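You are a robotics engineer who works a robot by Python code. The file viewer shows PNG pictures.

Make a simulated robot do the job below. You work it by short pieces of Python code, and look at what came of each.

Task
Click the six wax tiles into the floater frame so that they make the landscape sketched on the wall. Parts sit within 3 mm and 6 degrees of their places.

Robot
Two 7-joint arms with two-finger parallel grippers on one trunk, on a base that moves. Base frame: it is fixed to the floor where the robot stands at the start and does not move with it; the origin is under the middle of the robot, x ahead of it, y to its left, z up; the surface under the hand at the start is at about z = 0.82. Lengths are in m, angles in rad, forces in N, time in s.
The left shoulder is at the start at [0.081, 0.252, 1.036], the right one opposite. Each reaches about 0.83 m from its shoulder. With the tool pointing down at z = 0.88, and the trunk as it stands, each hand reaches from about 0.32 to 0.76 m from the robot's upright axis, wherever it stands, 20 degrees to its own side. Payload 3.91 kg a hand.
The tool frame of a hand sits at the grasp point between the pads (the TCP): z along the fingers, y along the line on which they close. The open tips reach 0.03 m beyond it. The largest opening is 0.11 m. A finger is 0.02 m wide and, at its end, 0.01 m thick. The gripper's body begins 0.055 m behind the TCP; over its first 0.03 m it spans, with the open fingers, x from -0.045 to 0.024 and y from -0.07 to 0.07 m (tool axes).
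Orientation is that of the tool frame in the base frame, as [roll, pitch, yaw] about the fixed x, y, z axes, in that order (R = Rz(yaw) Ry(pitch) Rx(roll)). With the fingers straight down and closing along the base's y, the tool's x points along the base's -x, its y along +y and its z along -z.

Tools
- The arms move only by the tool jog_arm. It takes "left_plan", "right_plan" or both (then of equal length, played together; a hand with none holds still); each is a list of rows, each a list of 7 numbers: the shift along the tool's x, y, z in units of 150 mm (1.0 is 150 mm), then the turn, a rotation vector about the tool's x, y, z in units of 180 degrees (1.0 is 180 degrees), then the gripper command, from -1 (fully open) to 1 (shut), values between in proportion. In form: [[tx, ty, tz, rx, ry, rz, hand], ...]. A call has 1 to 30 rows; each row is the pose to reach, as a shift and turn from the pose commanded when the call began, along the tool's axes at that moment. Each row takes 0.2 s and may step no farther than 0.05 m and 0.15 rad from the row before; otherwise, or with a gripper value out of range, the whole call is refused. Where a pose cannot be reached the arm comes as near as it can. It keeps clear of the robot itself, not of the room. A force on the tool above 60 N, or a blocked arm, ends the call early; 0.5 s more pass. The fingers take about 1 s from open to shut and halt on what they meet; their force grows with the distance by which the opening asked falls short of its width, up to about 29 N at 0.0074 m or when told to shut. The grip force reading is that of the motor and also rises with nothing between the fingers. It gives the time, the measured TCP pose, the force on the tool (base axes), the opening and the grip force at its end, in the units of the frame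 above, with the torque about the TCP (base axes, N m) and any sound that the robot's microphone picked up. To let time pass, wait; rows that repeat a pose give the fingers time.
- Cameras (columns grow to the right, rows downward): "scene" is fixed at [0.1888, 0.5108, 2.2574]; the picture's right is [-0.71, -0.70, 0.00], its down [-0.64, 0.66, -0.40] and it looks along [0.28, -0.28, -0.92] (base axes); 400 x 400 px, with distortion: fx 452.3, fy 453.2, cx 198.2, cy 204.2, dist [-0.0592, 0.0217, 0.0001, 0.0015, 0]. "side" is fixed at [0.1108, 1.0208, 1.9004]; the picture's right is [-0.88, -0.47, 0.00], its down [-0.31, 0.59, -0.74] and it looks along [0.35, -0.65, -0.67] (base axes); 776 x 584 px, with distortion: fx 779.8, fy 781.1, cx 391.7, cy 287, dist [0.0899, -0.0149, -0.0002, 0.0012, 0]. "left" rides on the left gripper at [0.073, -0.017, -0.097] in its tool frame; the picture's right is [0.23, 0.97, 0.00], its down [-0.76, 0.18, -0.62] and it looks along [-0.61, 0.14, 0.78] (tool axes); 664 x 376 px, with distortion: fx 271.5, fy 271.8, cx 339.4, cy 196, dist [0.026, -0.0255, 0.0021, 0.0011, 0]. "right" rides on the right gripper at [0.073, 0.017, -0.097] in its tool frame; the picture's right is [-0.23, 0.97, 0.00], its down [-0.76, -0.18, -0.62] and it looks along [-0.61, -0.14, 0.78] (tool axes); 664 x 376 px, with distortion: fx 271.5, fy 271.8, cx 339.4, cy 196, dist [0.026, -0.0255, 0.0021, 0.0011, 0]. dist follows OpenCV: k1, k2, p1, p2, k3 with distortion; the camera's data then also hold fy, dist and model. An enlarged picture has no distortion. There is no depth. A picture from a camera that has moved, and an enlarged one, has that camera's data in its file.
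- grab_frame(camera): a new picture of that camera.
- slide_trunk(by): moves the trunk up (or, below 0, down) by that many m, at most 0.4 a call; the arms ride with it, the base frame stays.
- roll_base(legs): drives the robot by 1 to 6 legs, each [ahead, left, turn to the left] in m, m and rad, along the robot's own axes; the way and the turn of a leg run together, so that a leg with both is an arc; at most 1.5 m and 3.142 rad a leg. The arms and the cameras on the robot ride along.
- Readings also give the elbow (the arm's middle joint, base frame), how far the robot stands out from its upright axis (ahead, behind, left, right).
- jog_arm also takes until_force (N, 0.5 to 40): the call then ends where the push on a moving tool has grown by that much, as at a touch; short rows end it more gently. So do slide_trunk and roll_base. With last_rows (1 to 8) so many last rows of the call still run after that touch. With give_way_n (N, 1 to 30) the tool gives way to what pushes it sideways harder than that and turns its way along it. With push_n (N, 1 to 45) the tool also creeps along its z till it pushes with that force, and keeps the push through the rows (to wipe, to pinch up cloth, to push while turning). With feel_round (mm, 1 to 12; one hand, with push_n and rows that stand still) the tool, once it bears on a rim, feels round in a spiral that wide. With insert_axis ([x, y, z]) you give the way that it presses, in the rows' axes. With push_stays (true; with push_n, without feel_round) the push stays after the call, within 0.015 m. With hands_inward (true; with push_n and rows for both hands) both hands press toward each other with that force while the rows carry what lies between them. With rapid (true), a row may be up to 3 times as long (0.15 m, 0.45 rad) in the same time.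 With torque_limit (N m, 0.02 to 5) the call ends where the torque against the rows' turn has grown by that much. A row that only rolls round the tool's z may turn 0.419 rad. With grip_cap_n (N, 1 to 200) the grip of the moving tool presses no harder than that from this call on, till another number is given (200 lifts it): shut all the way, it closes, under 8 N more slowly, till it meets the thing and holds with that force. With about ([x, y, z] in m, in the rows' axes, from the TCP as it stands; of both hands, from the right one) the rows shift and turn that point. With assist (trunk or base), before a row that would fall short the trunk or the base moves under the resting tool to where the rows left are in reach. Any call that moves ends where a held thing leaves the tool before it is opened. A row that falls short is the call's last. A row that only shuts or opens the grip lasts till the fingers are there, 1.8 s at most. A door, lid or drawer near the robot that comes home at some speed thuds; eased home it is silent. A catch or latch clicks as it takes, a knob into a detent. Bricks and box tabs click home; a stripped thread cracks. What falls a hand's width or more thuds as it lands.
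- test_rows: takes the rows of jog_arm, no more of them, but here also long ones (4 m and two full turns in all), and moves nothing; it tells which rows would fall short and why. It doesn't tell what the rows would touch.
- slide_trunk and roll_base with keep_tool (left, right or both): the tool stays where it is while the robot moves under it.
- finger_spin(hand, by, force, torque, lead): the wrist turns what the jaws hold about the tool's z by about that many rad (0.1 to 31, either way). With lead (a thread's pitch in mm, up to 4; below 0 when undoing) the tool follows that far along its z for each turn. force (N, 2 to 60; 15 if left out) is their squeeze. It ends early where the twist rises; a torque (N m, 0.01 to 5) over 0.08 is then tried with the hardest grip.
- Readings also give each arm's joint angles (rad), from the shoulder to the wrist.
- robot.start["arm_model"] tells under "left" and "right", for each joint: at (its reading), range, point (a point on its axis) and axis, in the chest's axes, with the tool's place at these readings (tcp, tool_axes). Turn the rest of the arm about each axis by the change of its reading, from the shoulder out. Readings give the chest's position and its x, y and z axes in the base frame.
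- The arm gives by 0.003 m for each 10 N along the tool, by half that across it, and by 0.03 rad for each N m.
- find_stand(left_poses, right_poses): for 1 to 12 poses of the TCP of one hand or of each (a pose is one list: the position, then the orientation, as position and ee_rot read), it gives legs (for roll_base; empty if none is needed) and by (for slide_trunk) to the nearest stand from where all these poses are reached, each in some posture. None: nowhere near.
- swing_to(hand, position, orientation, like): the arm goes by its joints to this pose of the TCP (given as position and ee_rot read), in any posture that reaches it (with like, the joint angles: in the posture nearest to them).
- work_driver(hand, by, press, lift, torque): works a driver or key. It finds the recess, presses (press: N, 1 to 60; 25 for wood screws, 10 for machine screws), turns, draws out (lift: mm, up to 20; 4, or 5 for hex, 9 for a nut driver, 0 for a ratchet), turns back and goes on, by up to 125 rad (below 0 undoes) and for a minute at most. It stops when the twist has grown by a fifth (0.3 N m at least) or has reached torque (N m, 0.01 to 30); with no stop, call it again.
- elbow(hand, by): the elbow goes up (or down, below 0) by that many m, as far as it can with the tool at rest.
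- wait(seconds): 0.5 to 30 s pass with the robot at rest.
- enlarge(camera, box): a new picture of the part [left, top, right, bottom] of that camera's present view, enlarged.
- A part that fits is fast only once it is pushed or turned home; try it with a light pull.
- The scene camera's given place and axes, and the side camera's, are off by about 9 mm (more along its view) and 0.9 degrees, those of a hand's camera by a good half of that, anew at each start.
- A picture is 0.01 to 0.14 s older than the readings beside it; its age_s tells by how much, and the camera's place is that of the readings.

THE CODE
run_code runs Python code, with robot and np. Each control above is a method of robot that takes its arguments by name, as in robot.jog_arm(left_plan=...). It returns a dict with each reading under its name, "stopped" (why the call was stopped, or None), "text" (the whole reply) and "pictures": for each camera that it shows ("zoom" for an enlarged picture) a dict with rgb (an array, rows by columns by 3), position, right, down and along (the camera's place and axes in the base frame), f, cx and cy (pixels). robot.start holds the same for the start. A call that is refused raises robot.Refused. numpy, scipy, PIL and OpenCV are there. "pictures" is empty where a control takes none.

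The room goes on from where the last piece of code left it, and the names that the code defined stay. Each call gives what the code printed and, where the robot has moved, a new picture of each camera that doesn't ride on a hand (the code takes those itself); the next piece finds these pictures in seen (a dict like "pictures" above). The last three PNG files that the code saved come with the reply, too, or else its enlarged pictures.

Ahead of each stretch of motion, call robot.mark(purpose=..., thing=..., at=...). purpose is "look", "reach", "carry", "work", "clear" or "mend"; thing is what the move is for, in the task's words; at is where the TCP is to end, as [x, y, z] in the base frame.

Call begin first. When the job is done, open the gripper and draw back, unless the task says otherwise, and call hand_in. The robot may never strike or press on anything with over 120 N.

Request:
begin()

```text
The code runs in /workdir/runs/start0.
time: 0.0
left_position: [0.47, 0.2732, 1.1301]
left_ee_rot: [3.142, -0.001, -3.141]
left_ft_force: [-0.5, -0.5, 0.3]
left_moment: [0.0, 0.0, -0.01]
left_width: 0.1098
left_grip_force: 0.1
left_joint angles: [2.756, 0.817, -1.522, 1.63, -1.1, 2.011, -2.21]
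left_elbow: [0.2879, 0.4724, 1.1749]
right_position: [0.3541, -0.0909, 1.0705]
right_ee_rot: [3.141, 0.002, -3.141]
right_ft_force: [0.1, -0.3, -0.3]
right_moment: [-0.03, 0.0, -0.01]
right_width: 0.1097
right_grip_force: 0.0
right_joint angles: [2.372, 0.414, -1.037, 2.033, -1.08, 2.011, -1.356]
right_elbow: [0.3843, -0.3624, 1.1191]
trunk travel left (down, up): [-0.297, 0.218]
robot x, y, heading: [-0.0031, 0.0064, 0.003]
stands out: [0.523, 0.316, 0.543, 0.434]
chest position: [0.0647, -0.0005, 1.0468]
chest axes: [[0.8311, 0.0, -0.5562], [0.0, 1.0, 0.0], [0.5562, 0.0, 0.8311]]
at 0 s; pictures: scene, side
```

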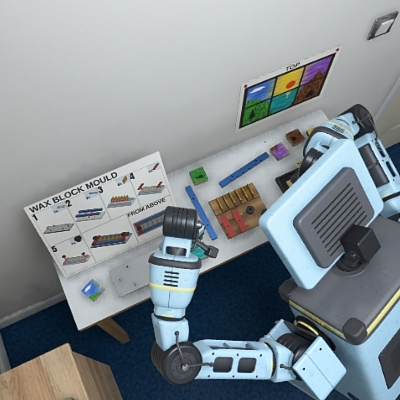

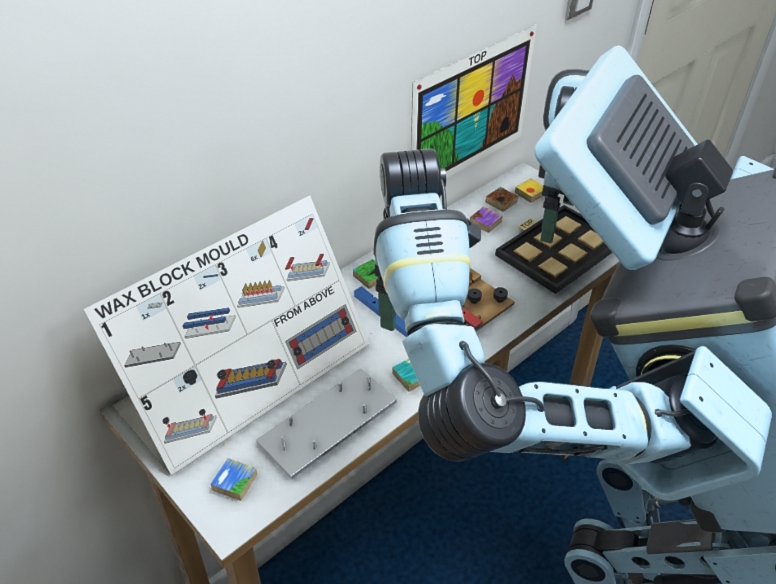

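```python
from PIL import Image
import cv2, json
def save(p,name):
    Image.fromarray(p['rgb']).save(name)
print(robot.start.keys())
print(robot.start['arm_model'])
pl=robot.grab_frame(camera='left')['pictures']['left']
pr=robot.grab_frame(camera='right')['pictures']['right']
print({k:v for k,v in pl.items() if k!='rgb'})
print({k:v for k,v in pr.items() if k!='rgb'})
Image.fromarray(pl['rgb']).resize((1328,752),Image.LANCZOS).save('l.png');Image.fromarray(pr['rgb']).resize((1328,752),Image.LANCZOS).save('r.png')
z=robot.enlarge(camera='side',box=[400,15,560,185])['pictures']['zoom']
save(z,'z.png')
print({k:v for k,v in z.items() if k!='rgb'}, z['rgb'].shape)
```

```text
dict_keys(['stopped', 'text', 'time', 'left_position', 'left_ee_rot', 'left_ft_force', 'left_moment', 'left_width', 'left_grip_force', 'left_joint angles', 'left_elbow', 'right_position', 'right_ee_rot', 'right_ft_force', 'right_moment', 'right_width', 'right_grip_force', 'right_joint angles', 'right_elbow', 'trunk travel left (down, up)', 'robot x, y, heading', 'stands out', 'chest position', 'chest axes', 'pictures', 'arm_model'])
{'left': {'at': [2.75657, 0.81681, -1.52193, 1.63066, -1.09991, 2.00992, -2.20994], 'range': [[-1.15192, 2.96706], [-0.40143, 2.56563], [-2.56563, 2.56563], [0.03491, 2.51327], [-2.86234, 2.86234], [-2.00713, 2.00713], [-3.00197, 3.00197]], 'point': [[0.02, 0.182, 0.0], [0.02, 0.252, 0.0], [0.0457, 0.3248, 0.0633], [0.1124, 0.4741, 0.2319], [0.1414, 0.4233, 0.3165], [0.1858, 0.2716, 0.4531], [0.2164, 0.2716, 0.4074]], 'axis': [[0.0, -1.0, 0.0], [-0.9268, 0.0, 0.3756], [-0.2571, -0.7289, -0.6345], [0.939, -0.0334, -0.3422], [-0.2124, 0.7262, -0.6539], [0.667, 0.5968, 0.4461], [-0.5561, 0.0002, 0.8311]], 'slides': [False, False, False, False, False, False, False], 'tcp': [0.2914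, 0.2715, 0.2952], 'tool_axes': [[-0.8311, -0.0004, -0.5561], [-0.0002, 1.0, -0.0004], [0.5561, -0.0002, -0.8311]]}, 'right': {'at': [2.37208, 0.41382, -1.03638, 2.03401, -1.08036, 2.00992, -1.35595], 'range': [[-1.15192, 2.96706], [-0.40143, 2.56563], [-2.56563, 2.56563], [0.03491, 2.51327], [-2.86234, 2.86234], [-2.00713, 2.00713], [-3.00197, 3.00197]], 'point': [[0.02, -0.182, 0.0], [0.02, -0.252, 0.0], [0.0836, -0.2921, 0.0657], [0.2283, -0.3622, 0.2369], [0.2047, -0.2754, 0.2868], [0.1219, -0.0907, 0.3381], [0.1525, -0.0907, 0.2924]], 'axis': [[0.0, -1.0, 0.0], [0.7182, 0.0, -0.6958], [0.6371, -0.4021, 0.6576], [-0.7606, -0.4664, 0.4517], [-0.3966, 0.8846, 0.2455], [-0.8117, -0.213, -0.5438], [0.5567, -0.0006, -0.8307]], 'slides': [False, False, False, False, False, False, False], 'tcp': [0.2276, -0.0908, 0.1802], 'tool_axes': [[-0.8307, 0.0002, -0.5567], [0.0005, 1.0, -0.0003], [0.5567, -0.0006, -0.8307]]}}
{'position': array([0.3988, 0.2542, 1.2277]), 'right': array([-0.2283,  0.9736,  0.    ]), 'down': array([0.7617, 0.1786, 0.6229]), 'along': array([ 0.6064,  0.1421, -0.7823]), 'f': 271.5, 'cx': 339.4, 'cy': 196.0, 'fy': 271.8, 'dist': array([ 0.026 , -0.0255,  0.0021,  0.0011,  0.    ]), 'model': 'radial', 'age_s': 0.037}
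{'position': array([ 0.281 , -0.074 ,  1.1672]), 'right': array([ 2.272e-01,  9.738e-01, -6.000e-04]), 'down': array([ 0.762 , -0.1774,  0.6229]), 'along': array([ 0.6065, -0.1419, -0.7823]), 'f': 271.5, 'cx': 339.4, 'cy': 196.0, 'fy': 271.8, 'dist': array([ 0.026 , -0.0255,  0.0021,  0.0011,  0.    ]), 'model': 'radial', 'age_s': 0.03}
{'position': array([0.1108, 1.0208, 1.9004]), 'right': array([-0.8845, -0.4665,  0.    ]), 'down': array([-0.3136,  0.5946, -0.7404]), 'along': array([ 0.3454, -0.6549, -0.6722]), 'f': 2717.7, 'cx': 82.4, 'cy': 936.2, 'age_s': 0.081} (584, 776, 3)
at 0 s; pictures: l.png, r.png, z.png
```

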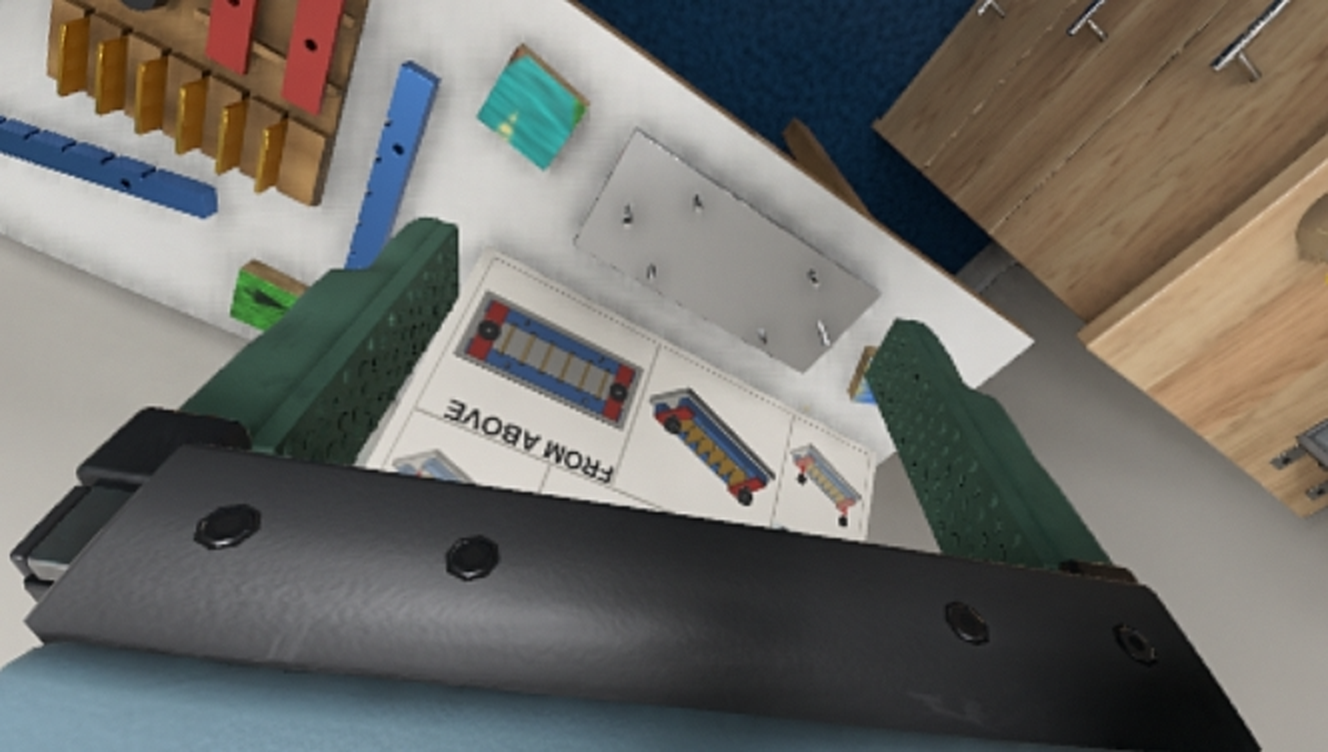

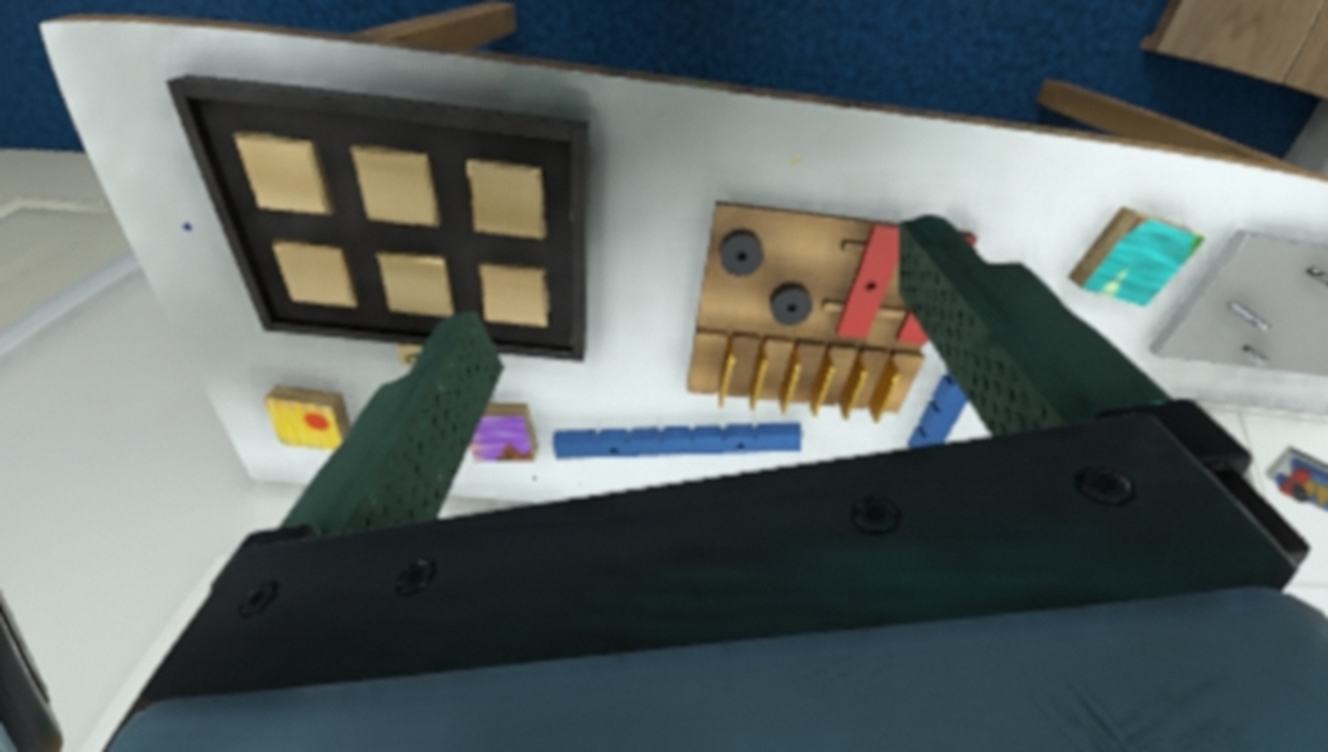

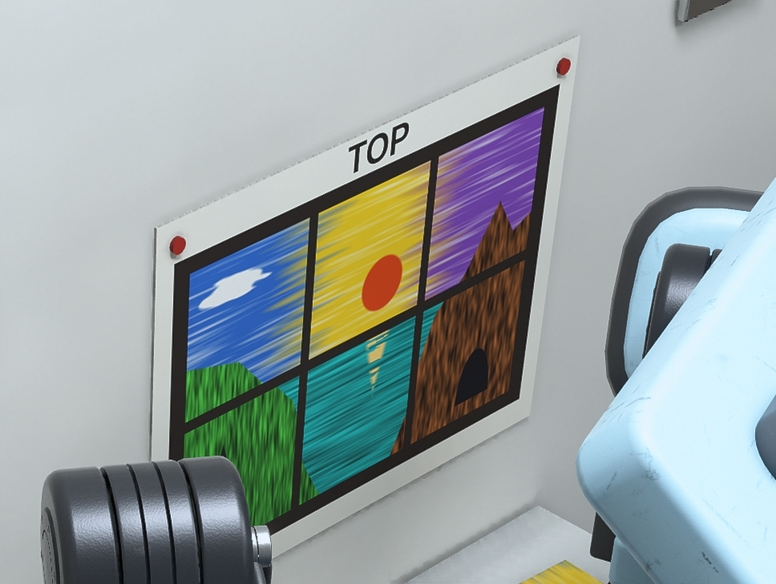

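```python
Z={}
def zoom(cam,box,name):
    z=robot.enlarge(camera=cam,box=box)['pictures']['zoom']; Z[name]=z; save(z,name+'.png'); return z
zoom('side',[460,160,630,300],'s_frame')
zoom('scene',[230,40,345,135],'c_sketch')
zoom('right',[70,20,310,200],'r_frame')
```

```text
at 0 s; pictures: s_frame.png, c_sketch.png, r_frame.png
```

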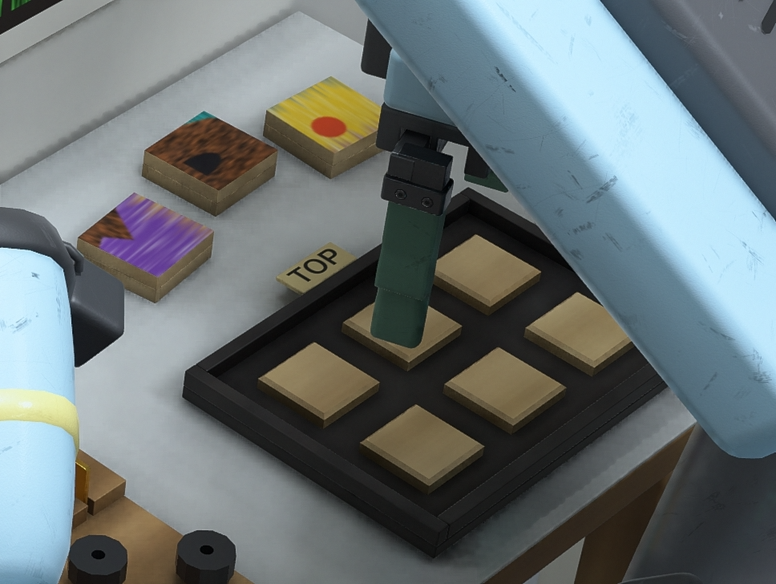

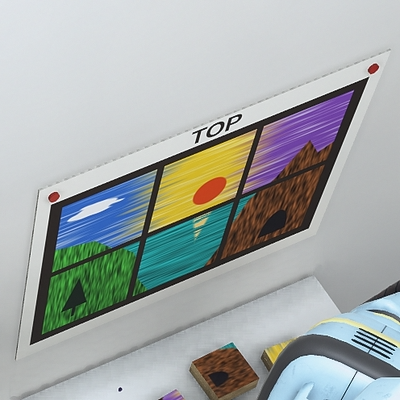

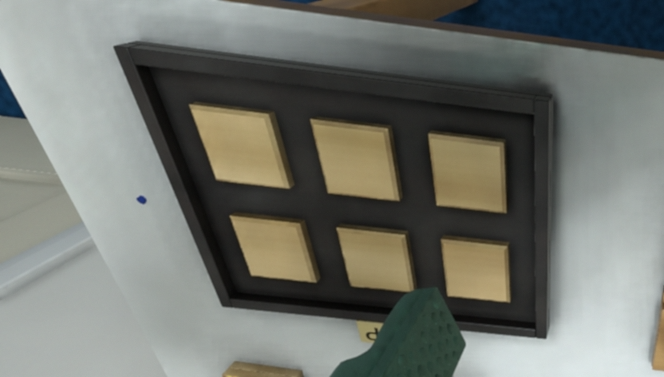

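```python
zoom('side',[455,165,555,240],'s_t3')
zoom('scene',[255,115,325,185],'c_t3')
zoom('side',[190,440,290,515],'s_blue')
```

```text
at 0 s; pictures: s_t3.png, c_t3.png, s_blue.png
```

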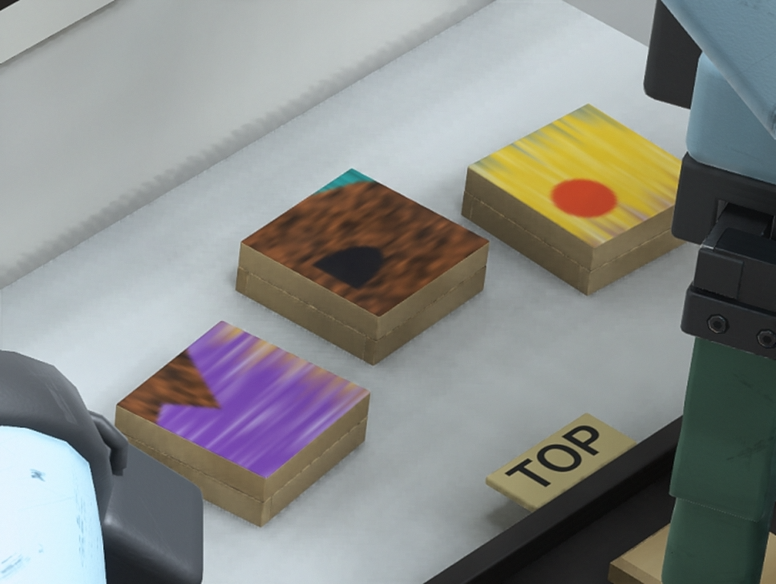

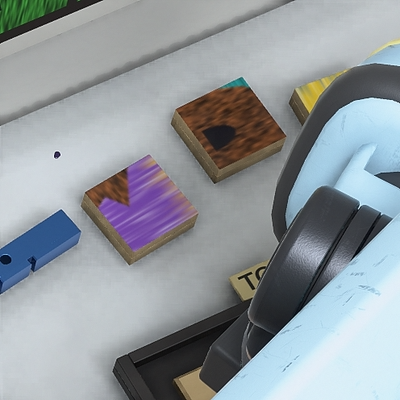

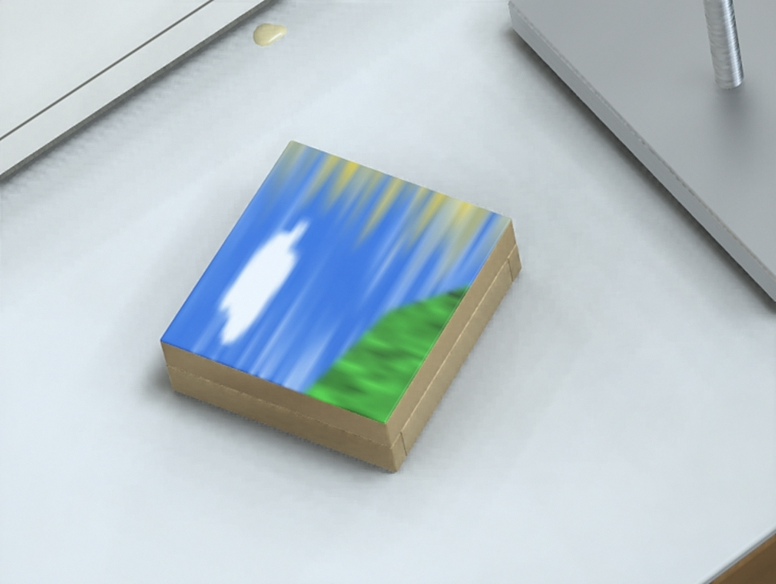

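```python
zoom('scene',[170,150,230,210],'c_green')
zoom('left',[220,10,320,90],'l_teal')
zoom('side',[340,240,420,300],'s_green')
```

```text
at 0 s; pictures: c_green.png, l_teal.png, s_green.png
```

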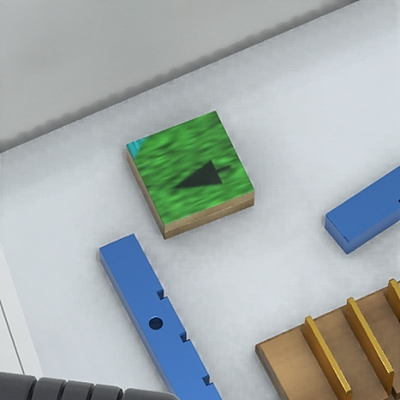

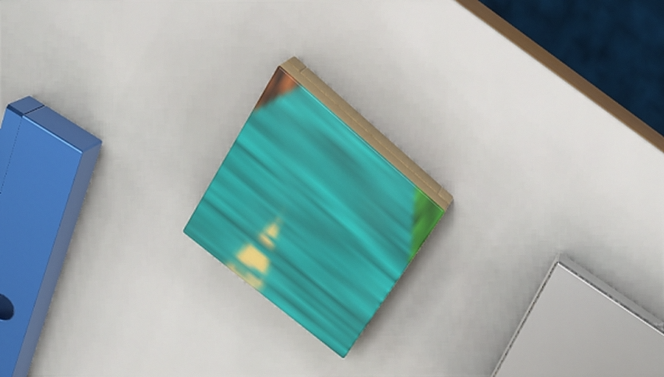

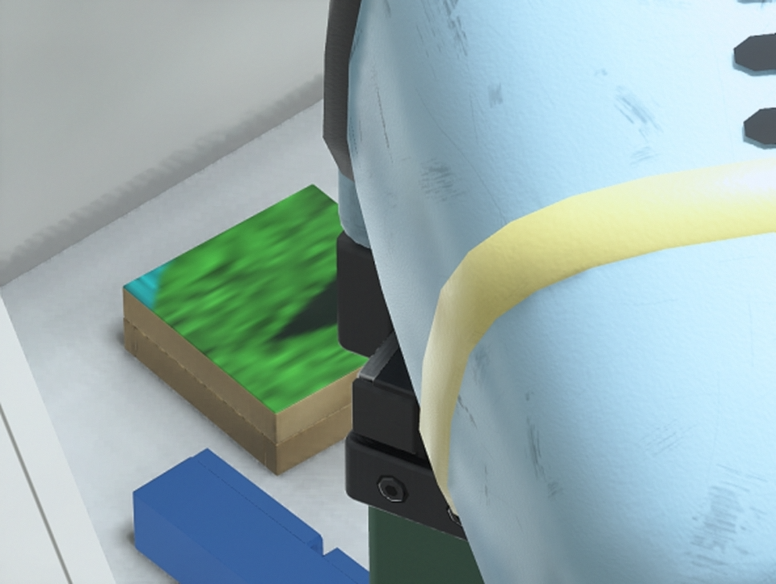

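```python
zoom('scene',[62,260,122,320],'c_blue')
zoom('right',[515,90,625,165],'r_teal')
zoom('right',[120,170,290,250],'r_t3')
```

```text
at 0 s; pictures: c_blue.png, r_teal.png, r_t3.png
```

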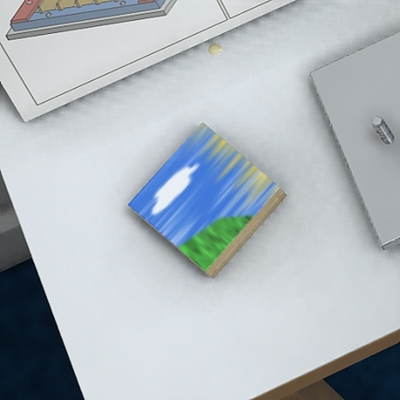

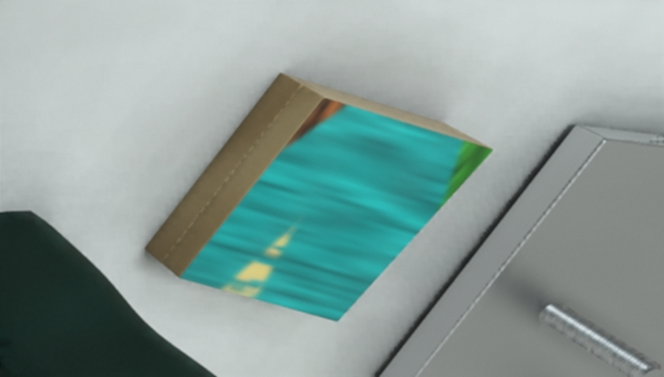

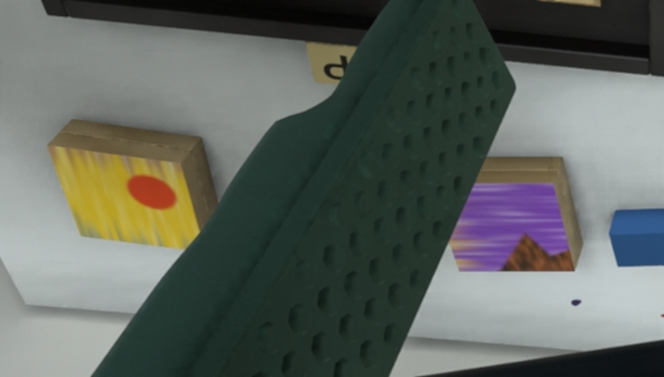

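```python
np.set_printoptions(precision=4,suppress=True,linewidth=150)
def ray(p,u,v):
    if 'dist' in p:
        K=np.array([[p['f'],0,p['cx']],[0,p['fy'],p['cy']],[0,0,1]])
        x,y=cv2.undistortPoints(np.array([[[u,v]]],float),K,np.array(p['dist']))[0,0]
    else:
        x=(u-p['cx'])/p['f'];y=(v-p['cy'])/p.get('fy',p['f'])
    d=x*np.array(p['right'])+y*np.array(p['down'])+np.array(p['along'])
    return np.array(p['position']),d/np.linalg.norm(d)
def onz(p,u,v,z):
    o,d=ray(p,u,v);return o+d*(z-o[2])/d[2]
def tri(obs):
    A=np.zeros((3,3));b=np.zeros(3)
    for p,u,v in obs:
        o,d=ray(p,u,v);M=np.eye(3)-np.outer(d,d);A+=M;b+=M@o
    X=np.linalg.solve(A,b)
    return X,[round(float(np.linalg.norm(np.cross(X-ray(p,u,v)[0],ray(p,u,v)[1]))),4) for p,u,v in obs]
def proj(p,X):
    d=np.array(X)-p['position'];z=d@p['along']
    return np.stack([p['cx']+p['f']*(d@p['right'])/z,p['cy']+p.get('fy',p['f'])*(d@p['down'])/z],-1)
# corners in order picture TL,TR,BR,BL
obs={
'teal':{'l_teal':[(345,358),(183,231),(280,66),(446,210)],'r_teal':[(338,321),(181,276),(325,98),(493,149)]},
'blue':{'s_blue':[(161,341),(291,140),(512,219),(386,423)],'c_blue':[(128,205),(202,123),(280,187),(207,272)]},
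'purple':{'s_t3':[(370,393),(265,478),(116,404),(222,320)],'c_t3':[(198,213),(132,252),(82,193),(149,154)]},
'brown':{'s_t3':[(352,168),(490,239),(380,317),(241,242)],'c_t3':[(243,76),(286,134),(218,169),(175,110)]},
'green':{'c_green':[(165,225),(126,145),(216,111),(255,190)]},
'yellow':{'r_t3':[(81,236),(48,145),(180,163),None],'s_t3':[(589,103),None,(595,248),(468,167)]},
}
for k,o in obs.items():
    print(k)
    if len(o)==2:
        for i in range(4):
            if all(c[i] for c in o.values()): print('  tri',tri([(Z[n],*c[i]) for n,c in o.items()]))
    for n,c in o.items():
        P=np.array([onz(Z[n],*q,0.84) for q in c if q])
        print('  ',n,P[:,:2].round(4).tolist(),P.mean(0),np.linalg.norm(P-np.roll(P,1,0),axis=1))
```

```text
teal
  tri (array([0.5317, 0.191 , 0.8425]), [0.0008, 0.0008])
  tri (array([0.5071, 0.1453, 0.8431]), [0.0003, 0.0003])
  tri (array([0.4623, 0.1692, 0.8431]), [0.0007, 0.0007])
  tri (array([0.4862, 0.2147, 0.8427]), [0.001, 0.001])
   l_teal [[0.5317, 0.191], [0.5077, 0.1446], [0.4621, 0.1688], [0.4858, 0.2148]] [0.4969 0.1798 0.84  ] [0.0517 0.0522 0.0516 0.0517]
   r_teal [[0.5346, 0.1929], [0.5097, 0.1474], [0.4648, 0.1714], [0.489, 0.2169]] [0.4995 0.1821 0.84  ] [0.0515 0.0519 0.0509 0.0514]
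blue
  tri (array([0.6606, 0.5492, 0.8892]), [0.0051, 0.0051])
  tri (array([0.6657, 0.4999, 0.89  ]), [0.0054, 0.0054])
  tri (array([0.6169, 0.4941, 0.8885]), [0.0054, 0.0054])
  tri (array([0.611 , 0.5437, 0.8892]), [0.0055, 0.0055])
   s_blue [[0.693, 0.5274], [0.6992, 0.4754], [0.6471, 0.47], [0.6413, 0.5218]] [0.6701 0.4987 0.84  ] [0.052  0.0524 0.0524 0.0521]
   c_blue [[0.6724, 0.5485], [0.6776, 0.4975], [0.6266, 0.4916], [0.6205, 0.5428]] [0.6493 0.5201 0.84  ] [0.0522 0.0513 0.0514 0.0516]
purple
  tri (array([ 0.5159, -0.2671,  0.8965]), [0.0076, 0.0076])
  tri (array([ 0.5267, -0.2181,  0.897 ]), [0.0074, 0.0074])
  tri (array([ 0.5745, -0.2271,  0.8989]), [0.0072, 0.0072])
  tri (array([ 0.5638, -0.2772,  0.898 ]), [0.0077, 0.0077])
   s_t3 [[0.5468, -0.3386], [0.5582, -0.2875], [0.6094, -0.2996], [0.5983, -0.3514]] [ 0.5782 -0.3193  0.84  ] [0.053  0.0523 0.0526 0.0529]
   c_t3 [[0.5216, -0.3009], [0.5333, -0.2501], [0.5838, -0.2605], [0.5719, -0.3123]] [ 0.5526 -0.281   0.84  ] [0.0515 0.0521 0.0515 0.0532]
brown
  tri (array([ 0.5585, -0.3606,  0.8989]), [0.0081, 0.0081])
  tri (array([ 0.5122, -0.347 ,  0.8985]), [0.0074, 0.0074])
  tri (array([ 0.5262, -0.2986,  0.8982]), [0.0072, 0.0072])
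  tri (array([ 0.5725, -0.3117,  0.8995]), [0.0079, 0.0079])
   s_t3 [[0.5936, -0.4409], [0.5435, -0.4259], [0.5579, -0.3743], [0.6084, -0.39]] [ 0.5759 -0.4078  0.84  ] [0.053  0.0522 0.0536 0.0529]
   c_t3 [[0.5662, -0.4], [0.5185, -0.3853], [0.5331, -0.3347], [0.5812, -0.3493]] [ 0.5497 -0.3673  0.84  ] [0.0529 0.0499 0.0528 0.0502]
green
   c_green [[0.6777, 0.0281], [0.7254, 0.009], [0.7055, -0.0388], [0.6582, -0.0196]] [ 0.6917 -0.0053  0.84  ] [0.0515 0.0514 0.0518 0.0511]
yellow
  tri (array([ 0.54  , -0.5099,  0.8218]), [0.0142, 0.0142])
  tri (array([ 0.5033, -0.4196,  0.8378]), [0.0141, 0.0141])
   r_t3 [[0.5138, -0.4677], [0.4673, -0.447], [0.4874, -0.4017]] [ 0.4895 -0.4388  0.84  ] [0.071  0.0508 0.0495]
   s_t3 [[0.5424, -0.5068], [0.5143, -0.4362], [0.5628, -0.4577]] [ 0.5398 -0.4669  0.84  ] [0.0532 0.076  0.053 ]
at 0 s; pictures: none, as the robot has not moved
```

```python
zoom('right',[105,50,235,125],'r_b1')
zoom('right',[175,65,305,175],'r_b2')
zoom('side',[495,205,605,295],'s_b')
for n in ['r_b1','r_b2']:
    Image.fromarray(Z[n]['rgb']).resize((Z[n]['rgb'].shape[1]*2,Z[n]['rgb'].shape[0]*2),Image.LANCZOS).save(n+'.png')
```

```text
at 0 s; pictures: s_b.png, r_b1.png, r_b2.png
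```

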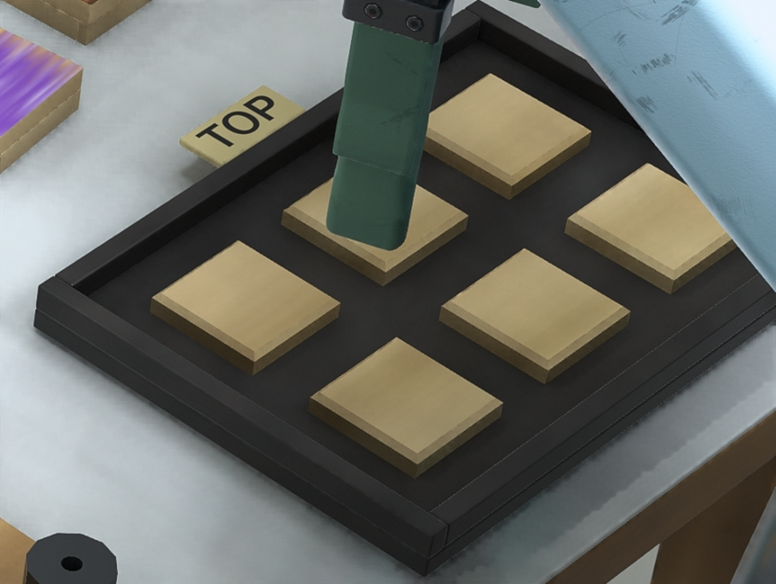

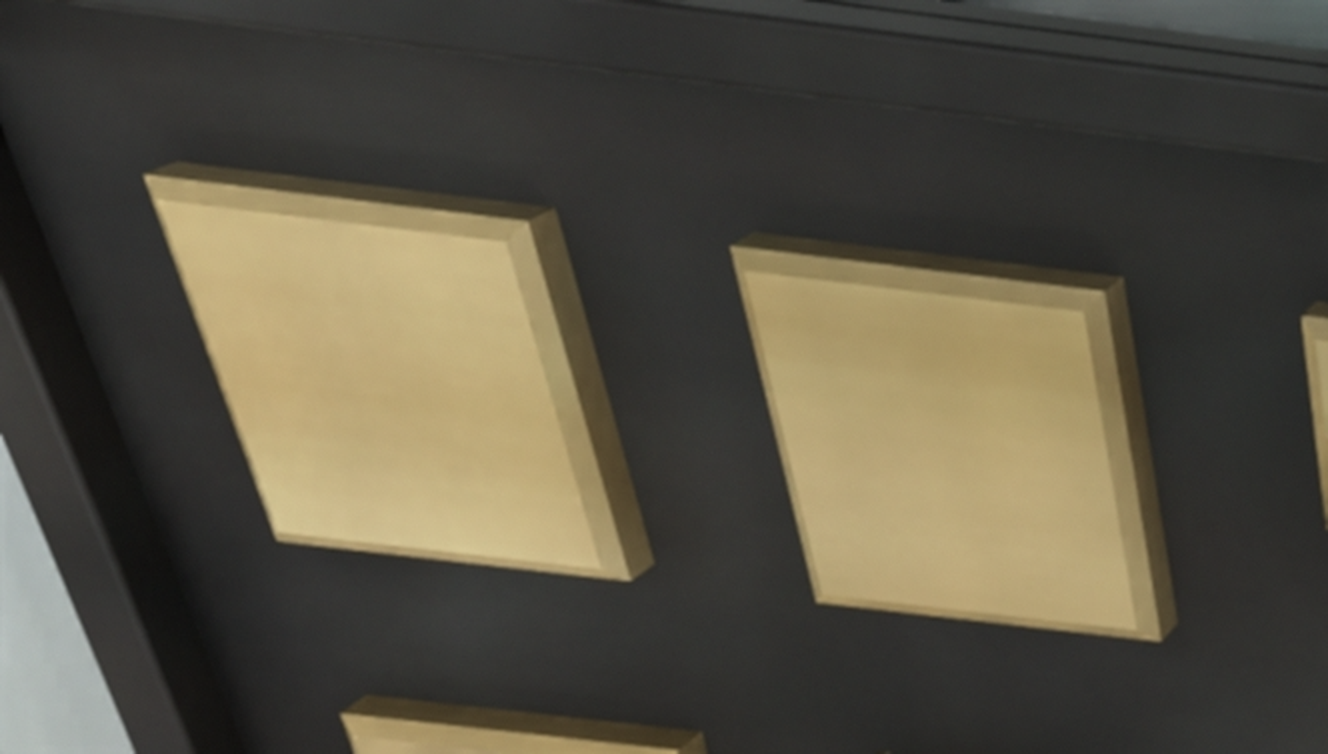

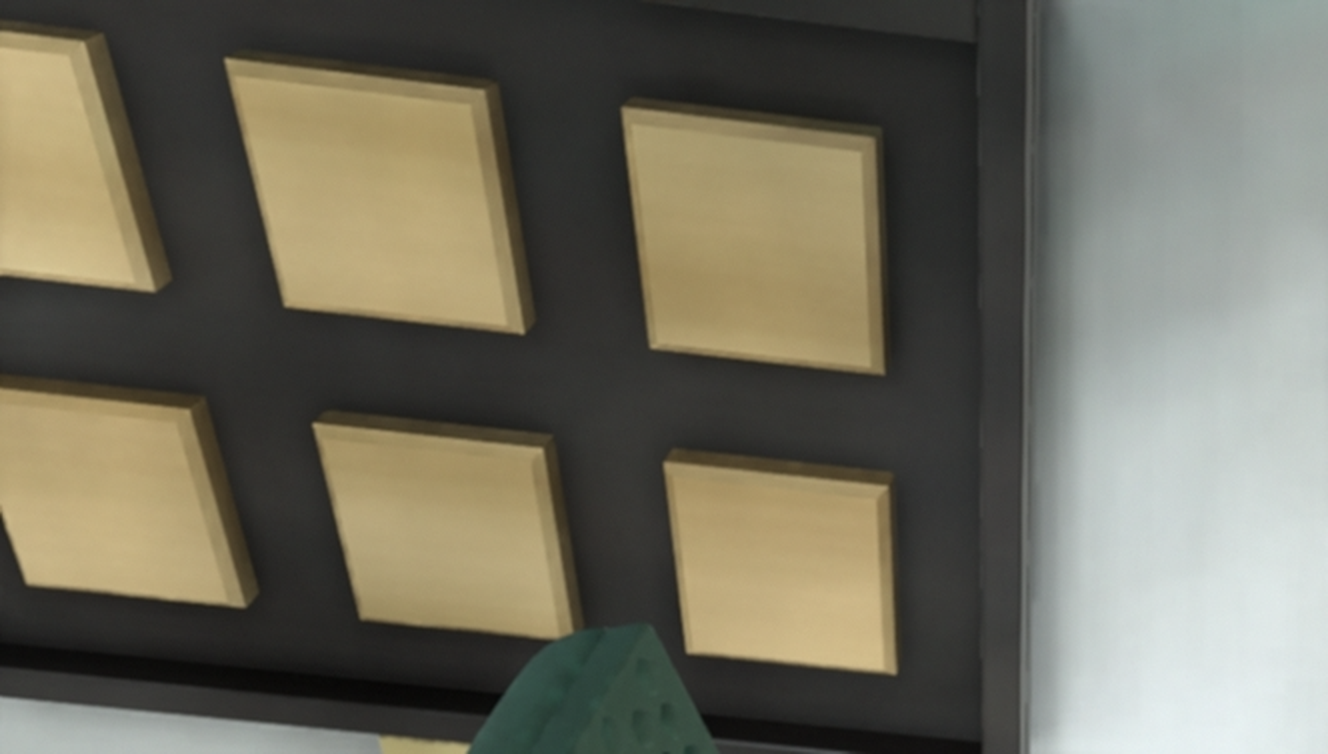

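```python
from scipy.optimize import least_squares
from scipy.spatial.transform import Rotation as Ro
CS={'TL':(1,1),'TR':(1,-1),'BR':(-1,-1),'BL':(-1,1)}; CN=['TL','TR','BR','BL']
CAM={n:{'s':'side','c':'scene','l':'left','r':'right'}[n[0]] for n in Z}
OB=[] # (picname, key, u, v, sigma)
for k,o in obs.items():
    for n,c in o.items():
        for i,q in enumerate(c):
            if q: OB.append((n,('tile',k,CN[i],'top'),q[0],q[1],1.5))
def addb(n,cell,lev,s,**kw):
    for c,q in kw.items(): OB.append((n,('boss',cell,c,lev),(q[0]+.5)/s-.5,(q[1]+.5)/s-.5,1.0))
addb('r_b2',(1,0),'sh',2,BR=(622,106),BL=(876,139),TL=(885,376),TR=(650,349))
addb('r_b2',(1,1),'sh',2,BR=(224,57),BL=(486,92),TL=(526,334),TR=(285,307))
addb('r_b2',(0,0),'sh',2,BR=(664,461),BL=(889,486),TL=(896,675),TR=(687,654))
addb('r_b2',(0,1),'sh',2,BR=(313,422),BL=(543,447),TR=(361,619))
addb('r_b2',(0,2),'sh',2,BL=(192,408),TL=(245,608),TR=(28,585))
addb('r_b1',(1,2),'sh',2,BR=(144,175),BL=(529,221),TL=(631,581),TR=(277,541))
addb('r_b1',(1,2),'base',2,BR=(178,162),BL=(555,209),TL=(654,563))
addb('r_b1',(1,2),'top',2,BL=(507,241),TL=(600,569))
addb('r_b1',(1,1),'sh',2,BR=(730,246),BL=(1105,291),TL=(1161,641),TR=(817,603))
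addb('r_b1',(1,1),'base',2,BR=(753,234),BL=(1123,278),TL=(1177,624))
addb('r_b1',(1,1),'top',2,BL=(1083,312),TL=(1134,629),BR=(744,271))
addb('s_b',(0,0),'sh',1,TL=(151,299),BL=(253,361),BR=(340,303));addb('s_b',(0,0),'top',1,TR=(238,241));addb('s_b',(0,0),'base',1,BL=(253,375))
addb('s_b',(1,0),'sh',1,TL=(310,397),BL=(416,463),BR=(503,403));addb('s_b',(1,0),'top',1,TR=(396,337));addb('s_b',(1,0),'base',1,BL=(416,477))
addb('s_b',(1,1),'sh',1,TL=(440,306),BL=(545,370),BR=(630,312));addb('s_b',(1,1),'top',1,TR=(524,248));addb('s_b',(1,1),'base',1,BL=(545,384))
addb('s_b',(1,2),'sh',1,TL=(566,219),BL=(670,280));addb('s_b',(1,2),'top',1,TR=(648,163))
addb('s_b',(0,2),'sh',1,BL=(511,186),BR=(591,131));addb('s_b',(0,2),'top',1,TR=(490,73))
addb('s_b',(0,1),'sh',1,TL=(282,211),BL=(384,272),BR=(468,216))
for n,c,lev,q in [('s_b','TL','ot',(39,284)),('s_b','TL','ob',(34,325)),('s_b','BL','ot',(433,535)),('s_b','BL','ob',(426,576)),('s_b','TL','it',(73,287)),('s_b','BL','it',(430,511)),('s_b','TR','it',(478,16)),
   ('r_frame','BR','ot',(114,46)),('r_frame','TR','ot',(222,305)),('r_frame','TL','ot',(547,338)),('r_frame','BL','ot',(549,100))]:
    OB.append((n,('rim',None,c,lev),q[0],q[1],2.0))
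for n,k,c,q in [('s_t3','purple','TR',(262,526)),('s_t3','brown','BR',(373,365)),('s_t3','brown','BL',(236,289)),('s_t3','brown','TR',(484,287)),('s_t3','yellow','BR',(588,294)),('s_t3','yellow','BL',(462,213)),
   ('s_blue','blue','BL',(396,472)),('s_blue','blue','TL',(173,391)),('s_blue','blue','BR',(521,271)),('r_teal','teal','BR',(281,73)),('r_teal','teal','TR',(145,251)),('l_teal','teal','BR',(294,56)),('l_teal','teal','BL',(454,198)),
   ('s_green','green','TL',(278,476)),('s_green','green','TR',(125,348)),('r_t3','yellow','TR',(71,120)),('r_t3','yellow','BR',(201,137)),('r_t3','purple','TR',(563,157))]:
    OB.append((n,('tile',k,c,'bot'),q[0],q[1],1.5))
for n,k,c,q in [('s_green','green','TL',(276,413)),('s_green','green','TR',(123,286)),('s_green','green','BR',(313,184)),('r_t3','purple','TR',(553,184)),('r_t3','purple','BR',(574,271)),('r_t3','purple','BL',(460,271))]:
    OB.append((n,('tile',k,c,'top'),q[0],q[1],1.5))
P0=dict(zt=.82,th=.02,ts=.0255,fx=.39,fy=-.3,fa=-.35,p=.07,b=.022,bt=.02,zs=.835,zbt=.837,zf=.828,zr=.84,rox=.085,roy=.12,rw=.008)
for k,v in dict(teal=(.497,.18,-.5),blue=(.65,.52,.1),purple=(.55,-.28,2.93),brown=(.55,-.37,-1.85),green=(.69,0,1.2),yellow=(.5,-.44,-2.0)).items():
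    P0[k+'x'],P0[k+'y'],P0[k+'a']=v
for c in ['side','scene','left','right']:
    for i in range(6): P0[c+str(i)]=0.
def r2(a): return np.array([[np.cos(a),-np.sin(a)],[np.sin(a),np.cos(a)]])
def pt(P,key):
    t,k,c,lev=key;s=np.array(CS[c],float)
    if t=='tile':
        return np.r_[np.array([P[k+'x'],P[k+'y']])+r2(P[k+'a'])@(s*P['ts']),P['zt']+(P['th'] if lev=='top' else 0)]
    if t=='boss':
        l=np.array([.5-k[0],1-k[1]])*P['p']+s*(P['bt'] if lev=='top' else P['b']);z={'top':P['zbt'],'sh':P['zs'],'base':P['zf']}[lev]
    if t=='rim':
        l=s*(np.array([P['rox'],P['roy']])-(P['rw'] if lev=='it' else 0));z=P['zt'] if lev=='ob' else P['zr']
    return np.r_[np.array([P['fx'],P['fy']])+r2(P['fa'])@l,z]
def corr(P,p,c):
    M=np.array([p['right'],p['down'],p['along']]).T
    e=np.array([P[c+str(i)] for i in range(6)])
    M2=M@Ro.from_rotvec(e[3:]).as_matrix()
    q=dict(p);q['position']=p['position']+M@e[:3];q['right'],q['down'],q['along']=M2.T
    return q
def fit(P0,OB):
    ks=list(P0)
    def res(x):
        P=dict(zip(ks,x));r=[]
        C={n:corr(P,Z[n],CAM[n]) for n in set(o[0] for o in OB)}
        for n,key,u,v,s in OB: r+=list((proj(C[n],pt(P,key))-[u,v])/s)
        for c in ['side','scene','left','right']:
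            f=1 if c in('side','scene') else .55
            r+=[P[c+str(i)]/(f*(.006 if i<3 else .009)) for i in range(6)]
        r.append((P['zt']-.82)/.005)
        return np.array(r)
    s=least_squares(res,[P0[k] for k in ks],loss='soft_l1',f_scale=2,x_scale=.01)
    cov=np.linalg.pinv(s.jac.T@s.jac)
    return dict(zip(ks,s.x)),dict(zip(ks,np.sqrt(np.diag(cov)))),s.fun
P,S,r=fit(P0,OB)
for k in P: print(k,round(P[k],4),round(S[k],4),end=' | ')
print(np.sqrt(np.mean(r**2)))
for i,o in enumerate(OB):
    if np.abs(r[2*i:2*i+2]).max()>2.5: print(o,r[2*i:2*i+2])
```

```text
zt 0.8209 0.0028 | th 0.0173 0.0002 | ts 0.0258 0.0001 | fx 0.3787 0.0029 | fy -0.2792 0.0031 | fa -0.3446 0.0035 | p 0.0661 0.0003 | b 0.0216 0.0001 | bt 0.0195 0.0001 | zs 0.8349 0.0028 | zbt 0.8372 0.0028 | zf 0.8292 0.0028 | zr 0.8387 0.0028 | rox 0.0809 0.0004 | roy 0.1132 0.0006 | rw 0.0076 0.0004 | tealx 0.4989 0.0026 | tealy 0.1809 0.0025 | teala -0.4853 0.0046 | bluex 0.6517 0.0032 | bluey 0.5094 0.0027 | bluea 0.1042 0.0049 | purplex 0.5538 0.0031 | purpley -0.2952 0.0032 | purplea 2.9198 0.0062 | brownx 0.5509 0.0032 | browny -0.3814 0.0035 | browna -1.8651 0.0067 | greenx 0.6942 0.003 | greeny -0.0177 0.0028 | greena 1.1797 0.0056 | yellowx 0.5037 0.0033 | yellowy -0.4436 0.0036 | yellowa -1.9792 0.0065 | side0 0.0038 0.004 | side1 0.0016 0.003 | side2 -0.0019 0.0042 | side3 -0.0113 0.0015 | side4 0.0051 0.0026 | side5 0.0013 0.0027 | scene0 0.0021 0.005 | scene1 -0.0009 0.0053 | scene2 0.0007 0.0042 | scene3 0.0049 0.0036 | scene4 0.003 0.0033 | scene5 0.0014 0.0035 | left0 0.0001 0.0025 | left1 -0.0002 0.0024 | left2 0.0032 0.0026 | left3 -0.0018 0.0045 | left4 0.0001 0.0044 | left5 0.0018 0.0042 | right0 0.0001 0.0026 | right1 0.0012 0.0024 | right2 -0.0017 0.0024 | right3 0.0017 0.0019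 | right4 -0.0058 0.0025 | right5 -0.0059 0.0029 | 0.5982468993256991
('s_b', ('boss', (1, 2), 'BL', 'sh'), 670.0, 280.0, 1.0) [2.547  0.1185]
at 0 s; pictures: none, as the robot has not moved
```

```python
Z['s_sketch']=z;CAM['s_sketch']='side'
C=lambda n:corr(P,Z[n],CAM[n])
up=np.array([np.cos(P['fa']),np.sin(P['fa']),0]);lf=np.array([-up[1],up[0],0])
for a,b in [((156,227),(38,189)),((580,36),(391,49)),((175,264),(52,206)),((560,84),(370,76)),((520,399),(312,227))]:
    X,e=tri([(C('s_sketch'),*a),(C('c_sketch'),*b)]);print('sketch',X,e,X@up)
for n,q in [('c_green',(0,153)),('c_green',(360,2)),('s_t3',(0,289)),('s_t3',(490,3)),('s_green',(0,288)),('s_green',(320,101)),('c_t3',(0,125)),('c_t3',(290,3))]:
    X=onz(C(n),*q,P['zt']);print('edge',n,X,X@up)
for k in ['green','blue','purple','brown','yellow','teal']: print(k,np.array([P[k+'x'],P[k+'y'],0])@up)
def projd(p,X):
    d=np.array(X)-p['position'];zz=d@p['along'];x=(d@p['right'])/zz;y=(d@p['down'])/zz
    if 'dist' in p:
        k1,k2,p1,p2,k3=p['dist'];r=x*x+y*y;f=1+k1*r+k2*r*r
        x,y=x*f+2*p1*x*y+p2*(r+2*x*x),y*f+p1*(r+2*y*y)+2*p2*x*y
    return np.stack([p['cx']+p['f']*x,p['cy']+p.get('fy',p['f'])*y],-1)
def ortho(p,zz,x0=.2,x1=.95,y0=-.6,y1=.7,s=1000):
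    xs=x1-np.arange(int((x1-x0)*s))/s;ys=y1-np.arange(int((y1-y0)*s))/s
    G=np.stack(list(np.meshgrid(xs,ys,indexing='ij'))+[np.full((len(xs),len(ys)),zz)],-1)
    uv=projd(p,G).astype(np.float32)
    return cv2.remap(p['rgb'],uv[...,0],uv[...,1],cv2.INTER_CUBIC)
S0=robot.start['pictures']
zc=zoom('scene',[20,90,350,350],'c_all');CAM['c_all']='scene'
Image.fromarray(ortho(C('c_all'),.825)).save('o1.png')
Image.fromarray(ortho(corr(P,S0['side'],'side'),.825)).save('o2.png')
```

```text
sketch [ 0.6969 -0.2012  1.1715] [0.0006, 0.0006] 0.7238986261386736
sketch [ 0.5747 -0.5435  1.1685] [0.0001, 0.0001] 0.7245024213770744
sketch [ 0.6894 -0.2135  1.1445] [0.0004, 0.0004] 0.7210515626173373
sketch [ 0.5788 -0.5294  1.1421] [0.0002, 0.0002] 0.7236048905102591
sketch [ 0.5791 -0.5349  0.9138] [0.0011, 0.0011] 0.7257415609000754
edge c_green [0.7795 0.0408 0.8209] 0.719926170283773
edge c_green [ 0.7047 -0.1625  0.8209] 0.7181585914251192
edge s_t3 [ 0.6449 -0.3318  0.8209] 0.7190380408719141
edge s_t3 [ 0.5701 -0.5394  0.8209] 0.7187803820068064
edge s_green [ 0.7613 -0.0078  0.8209] 0.7192247160737296
edge s_green [ 0.7302 -0.0944  0.8209] 0.7191686323034908
edge c_t3 [ 0.6622 -0.2854  0.8209] 0.719733081337443
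edge c_t3 [ 0.5862 -0.493   0.8209] 0.7182382874092672
green 0.6594193691810624
blue 0.44134808570105727
purple 0.620913422519861
brown 0.6473452052818519
yellow 0.623961532805098
teal 0.40849922167985525
at 0 s; pictures: c_all.png, o1.png, o2.png
```

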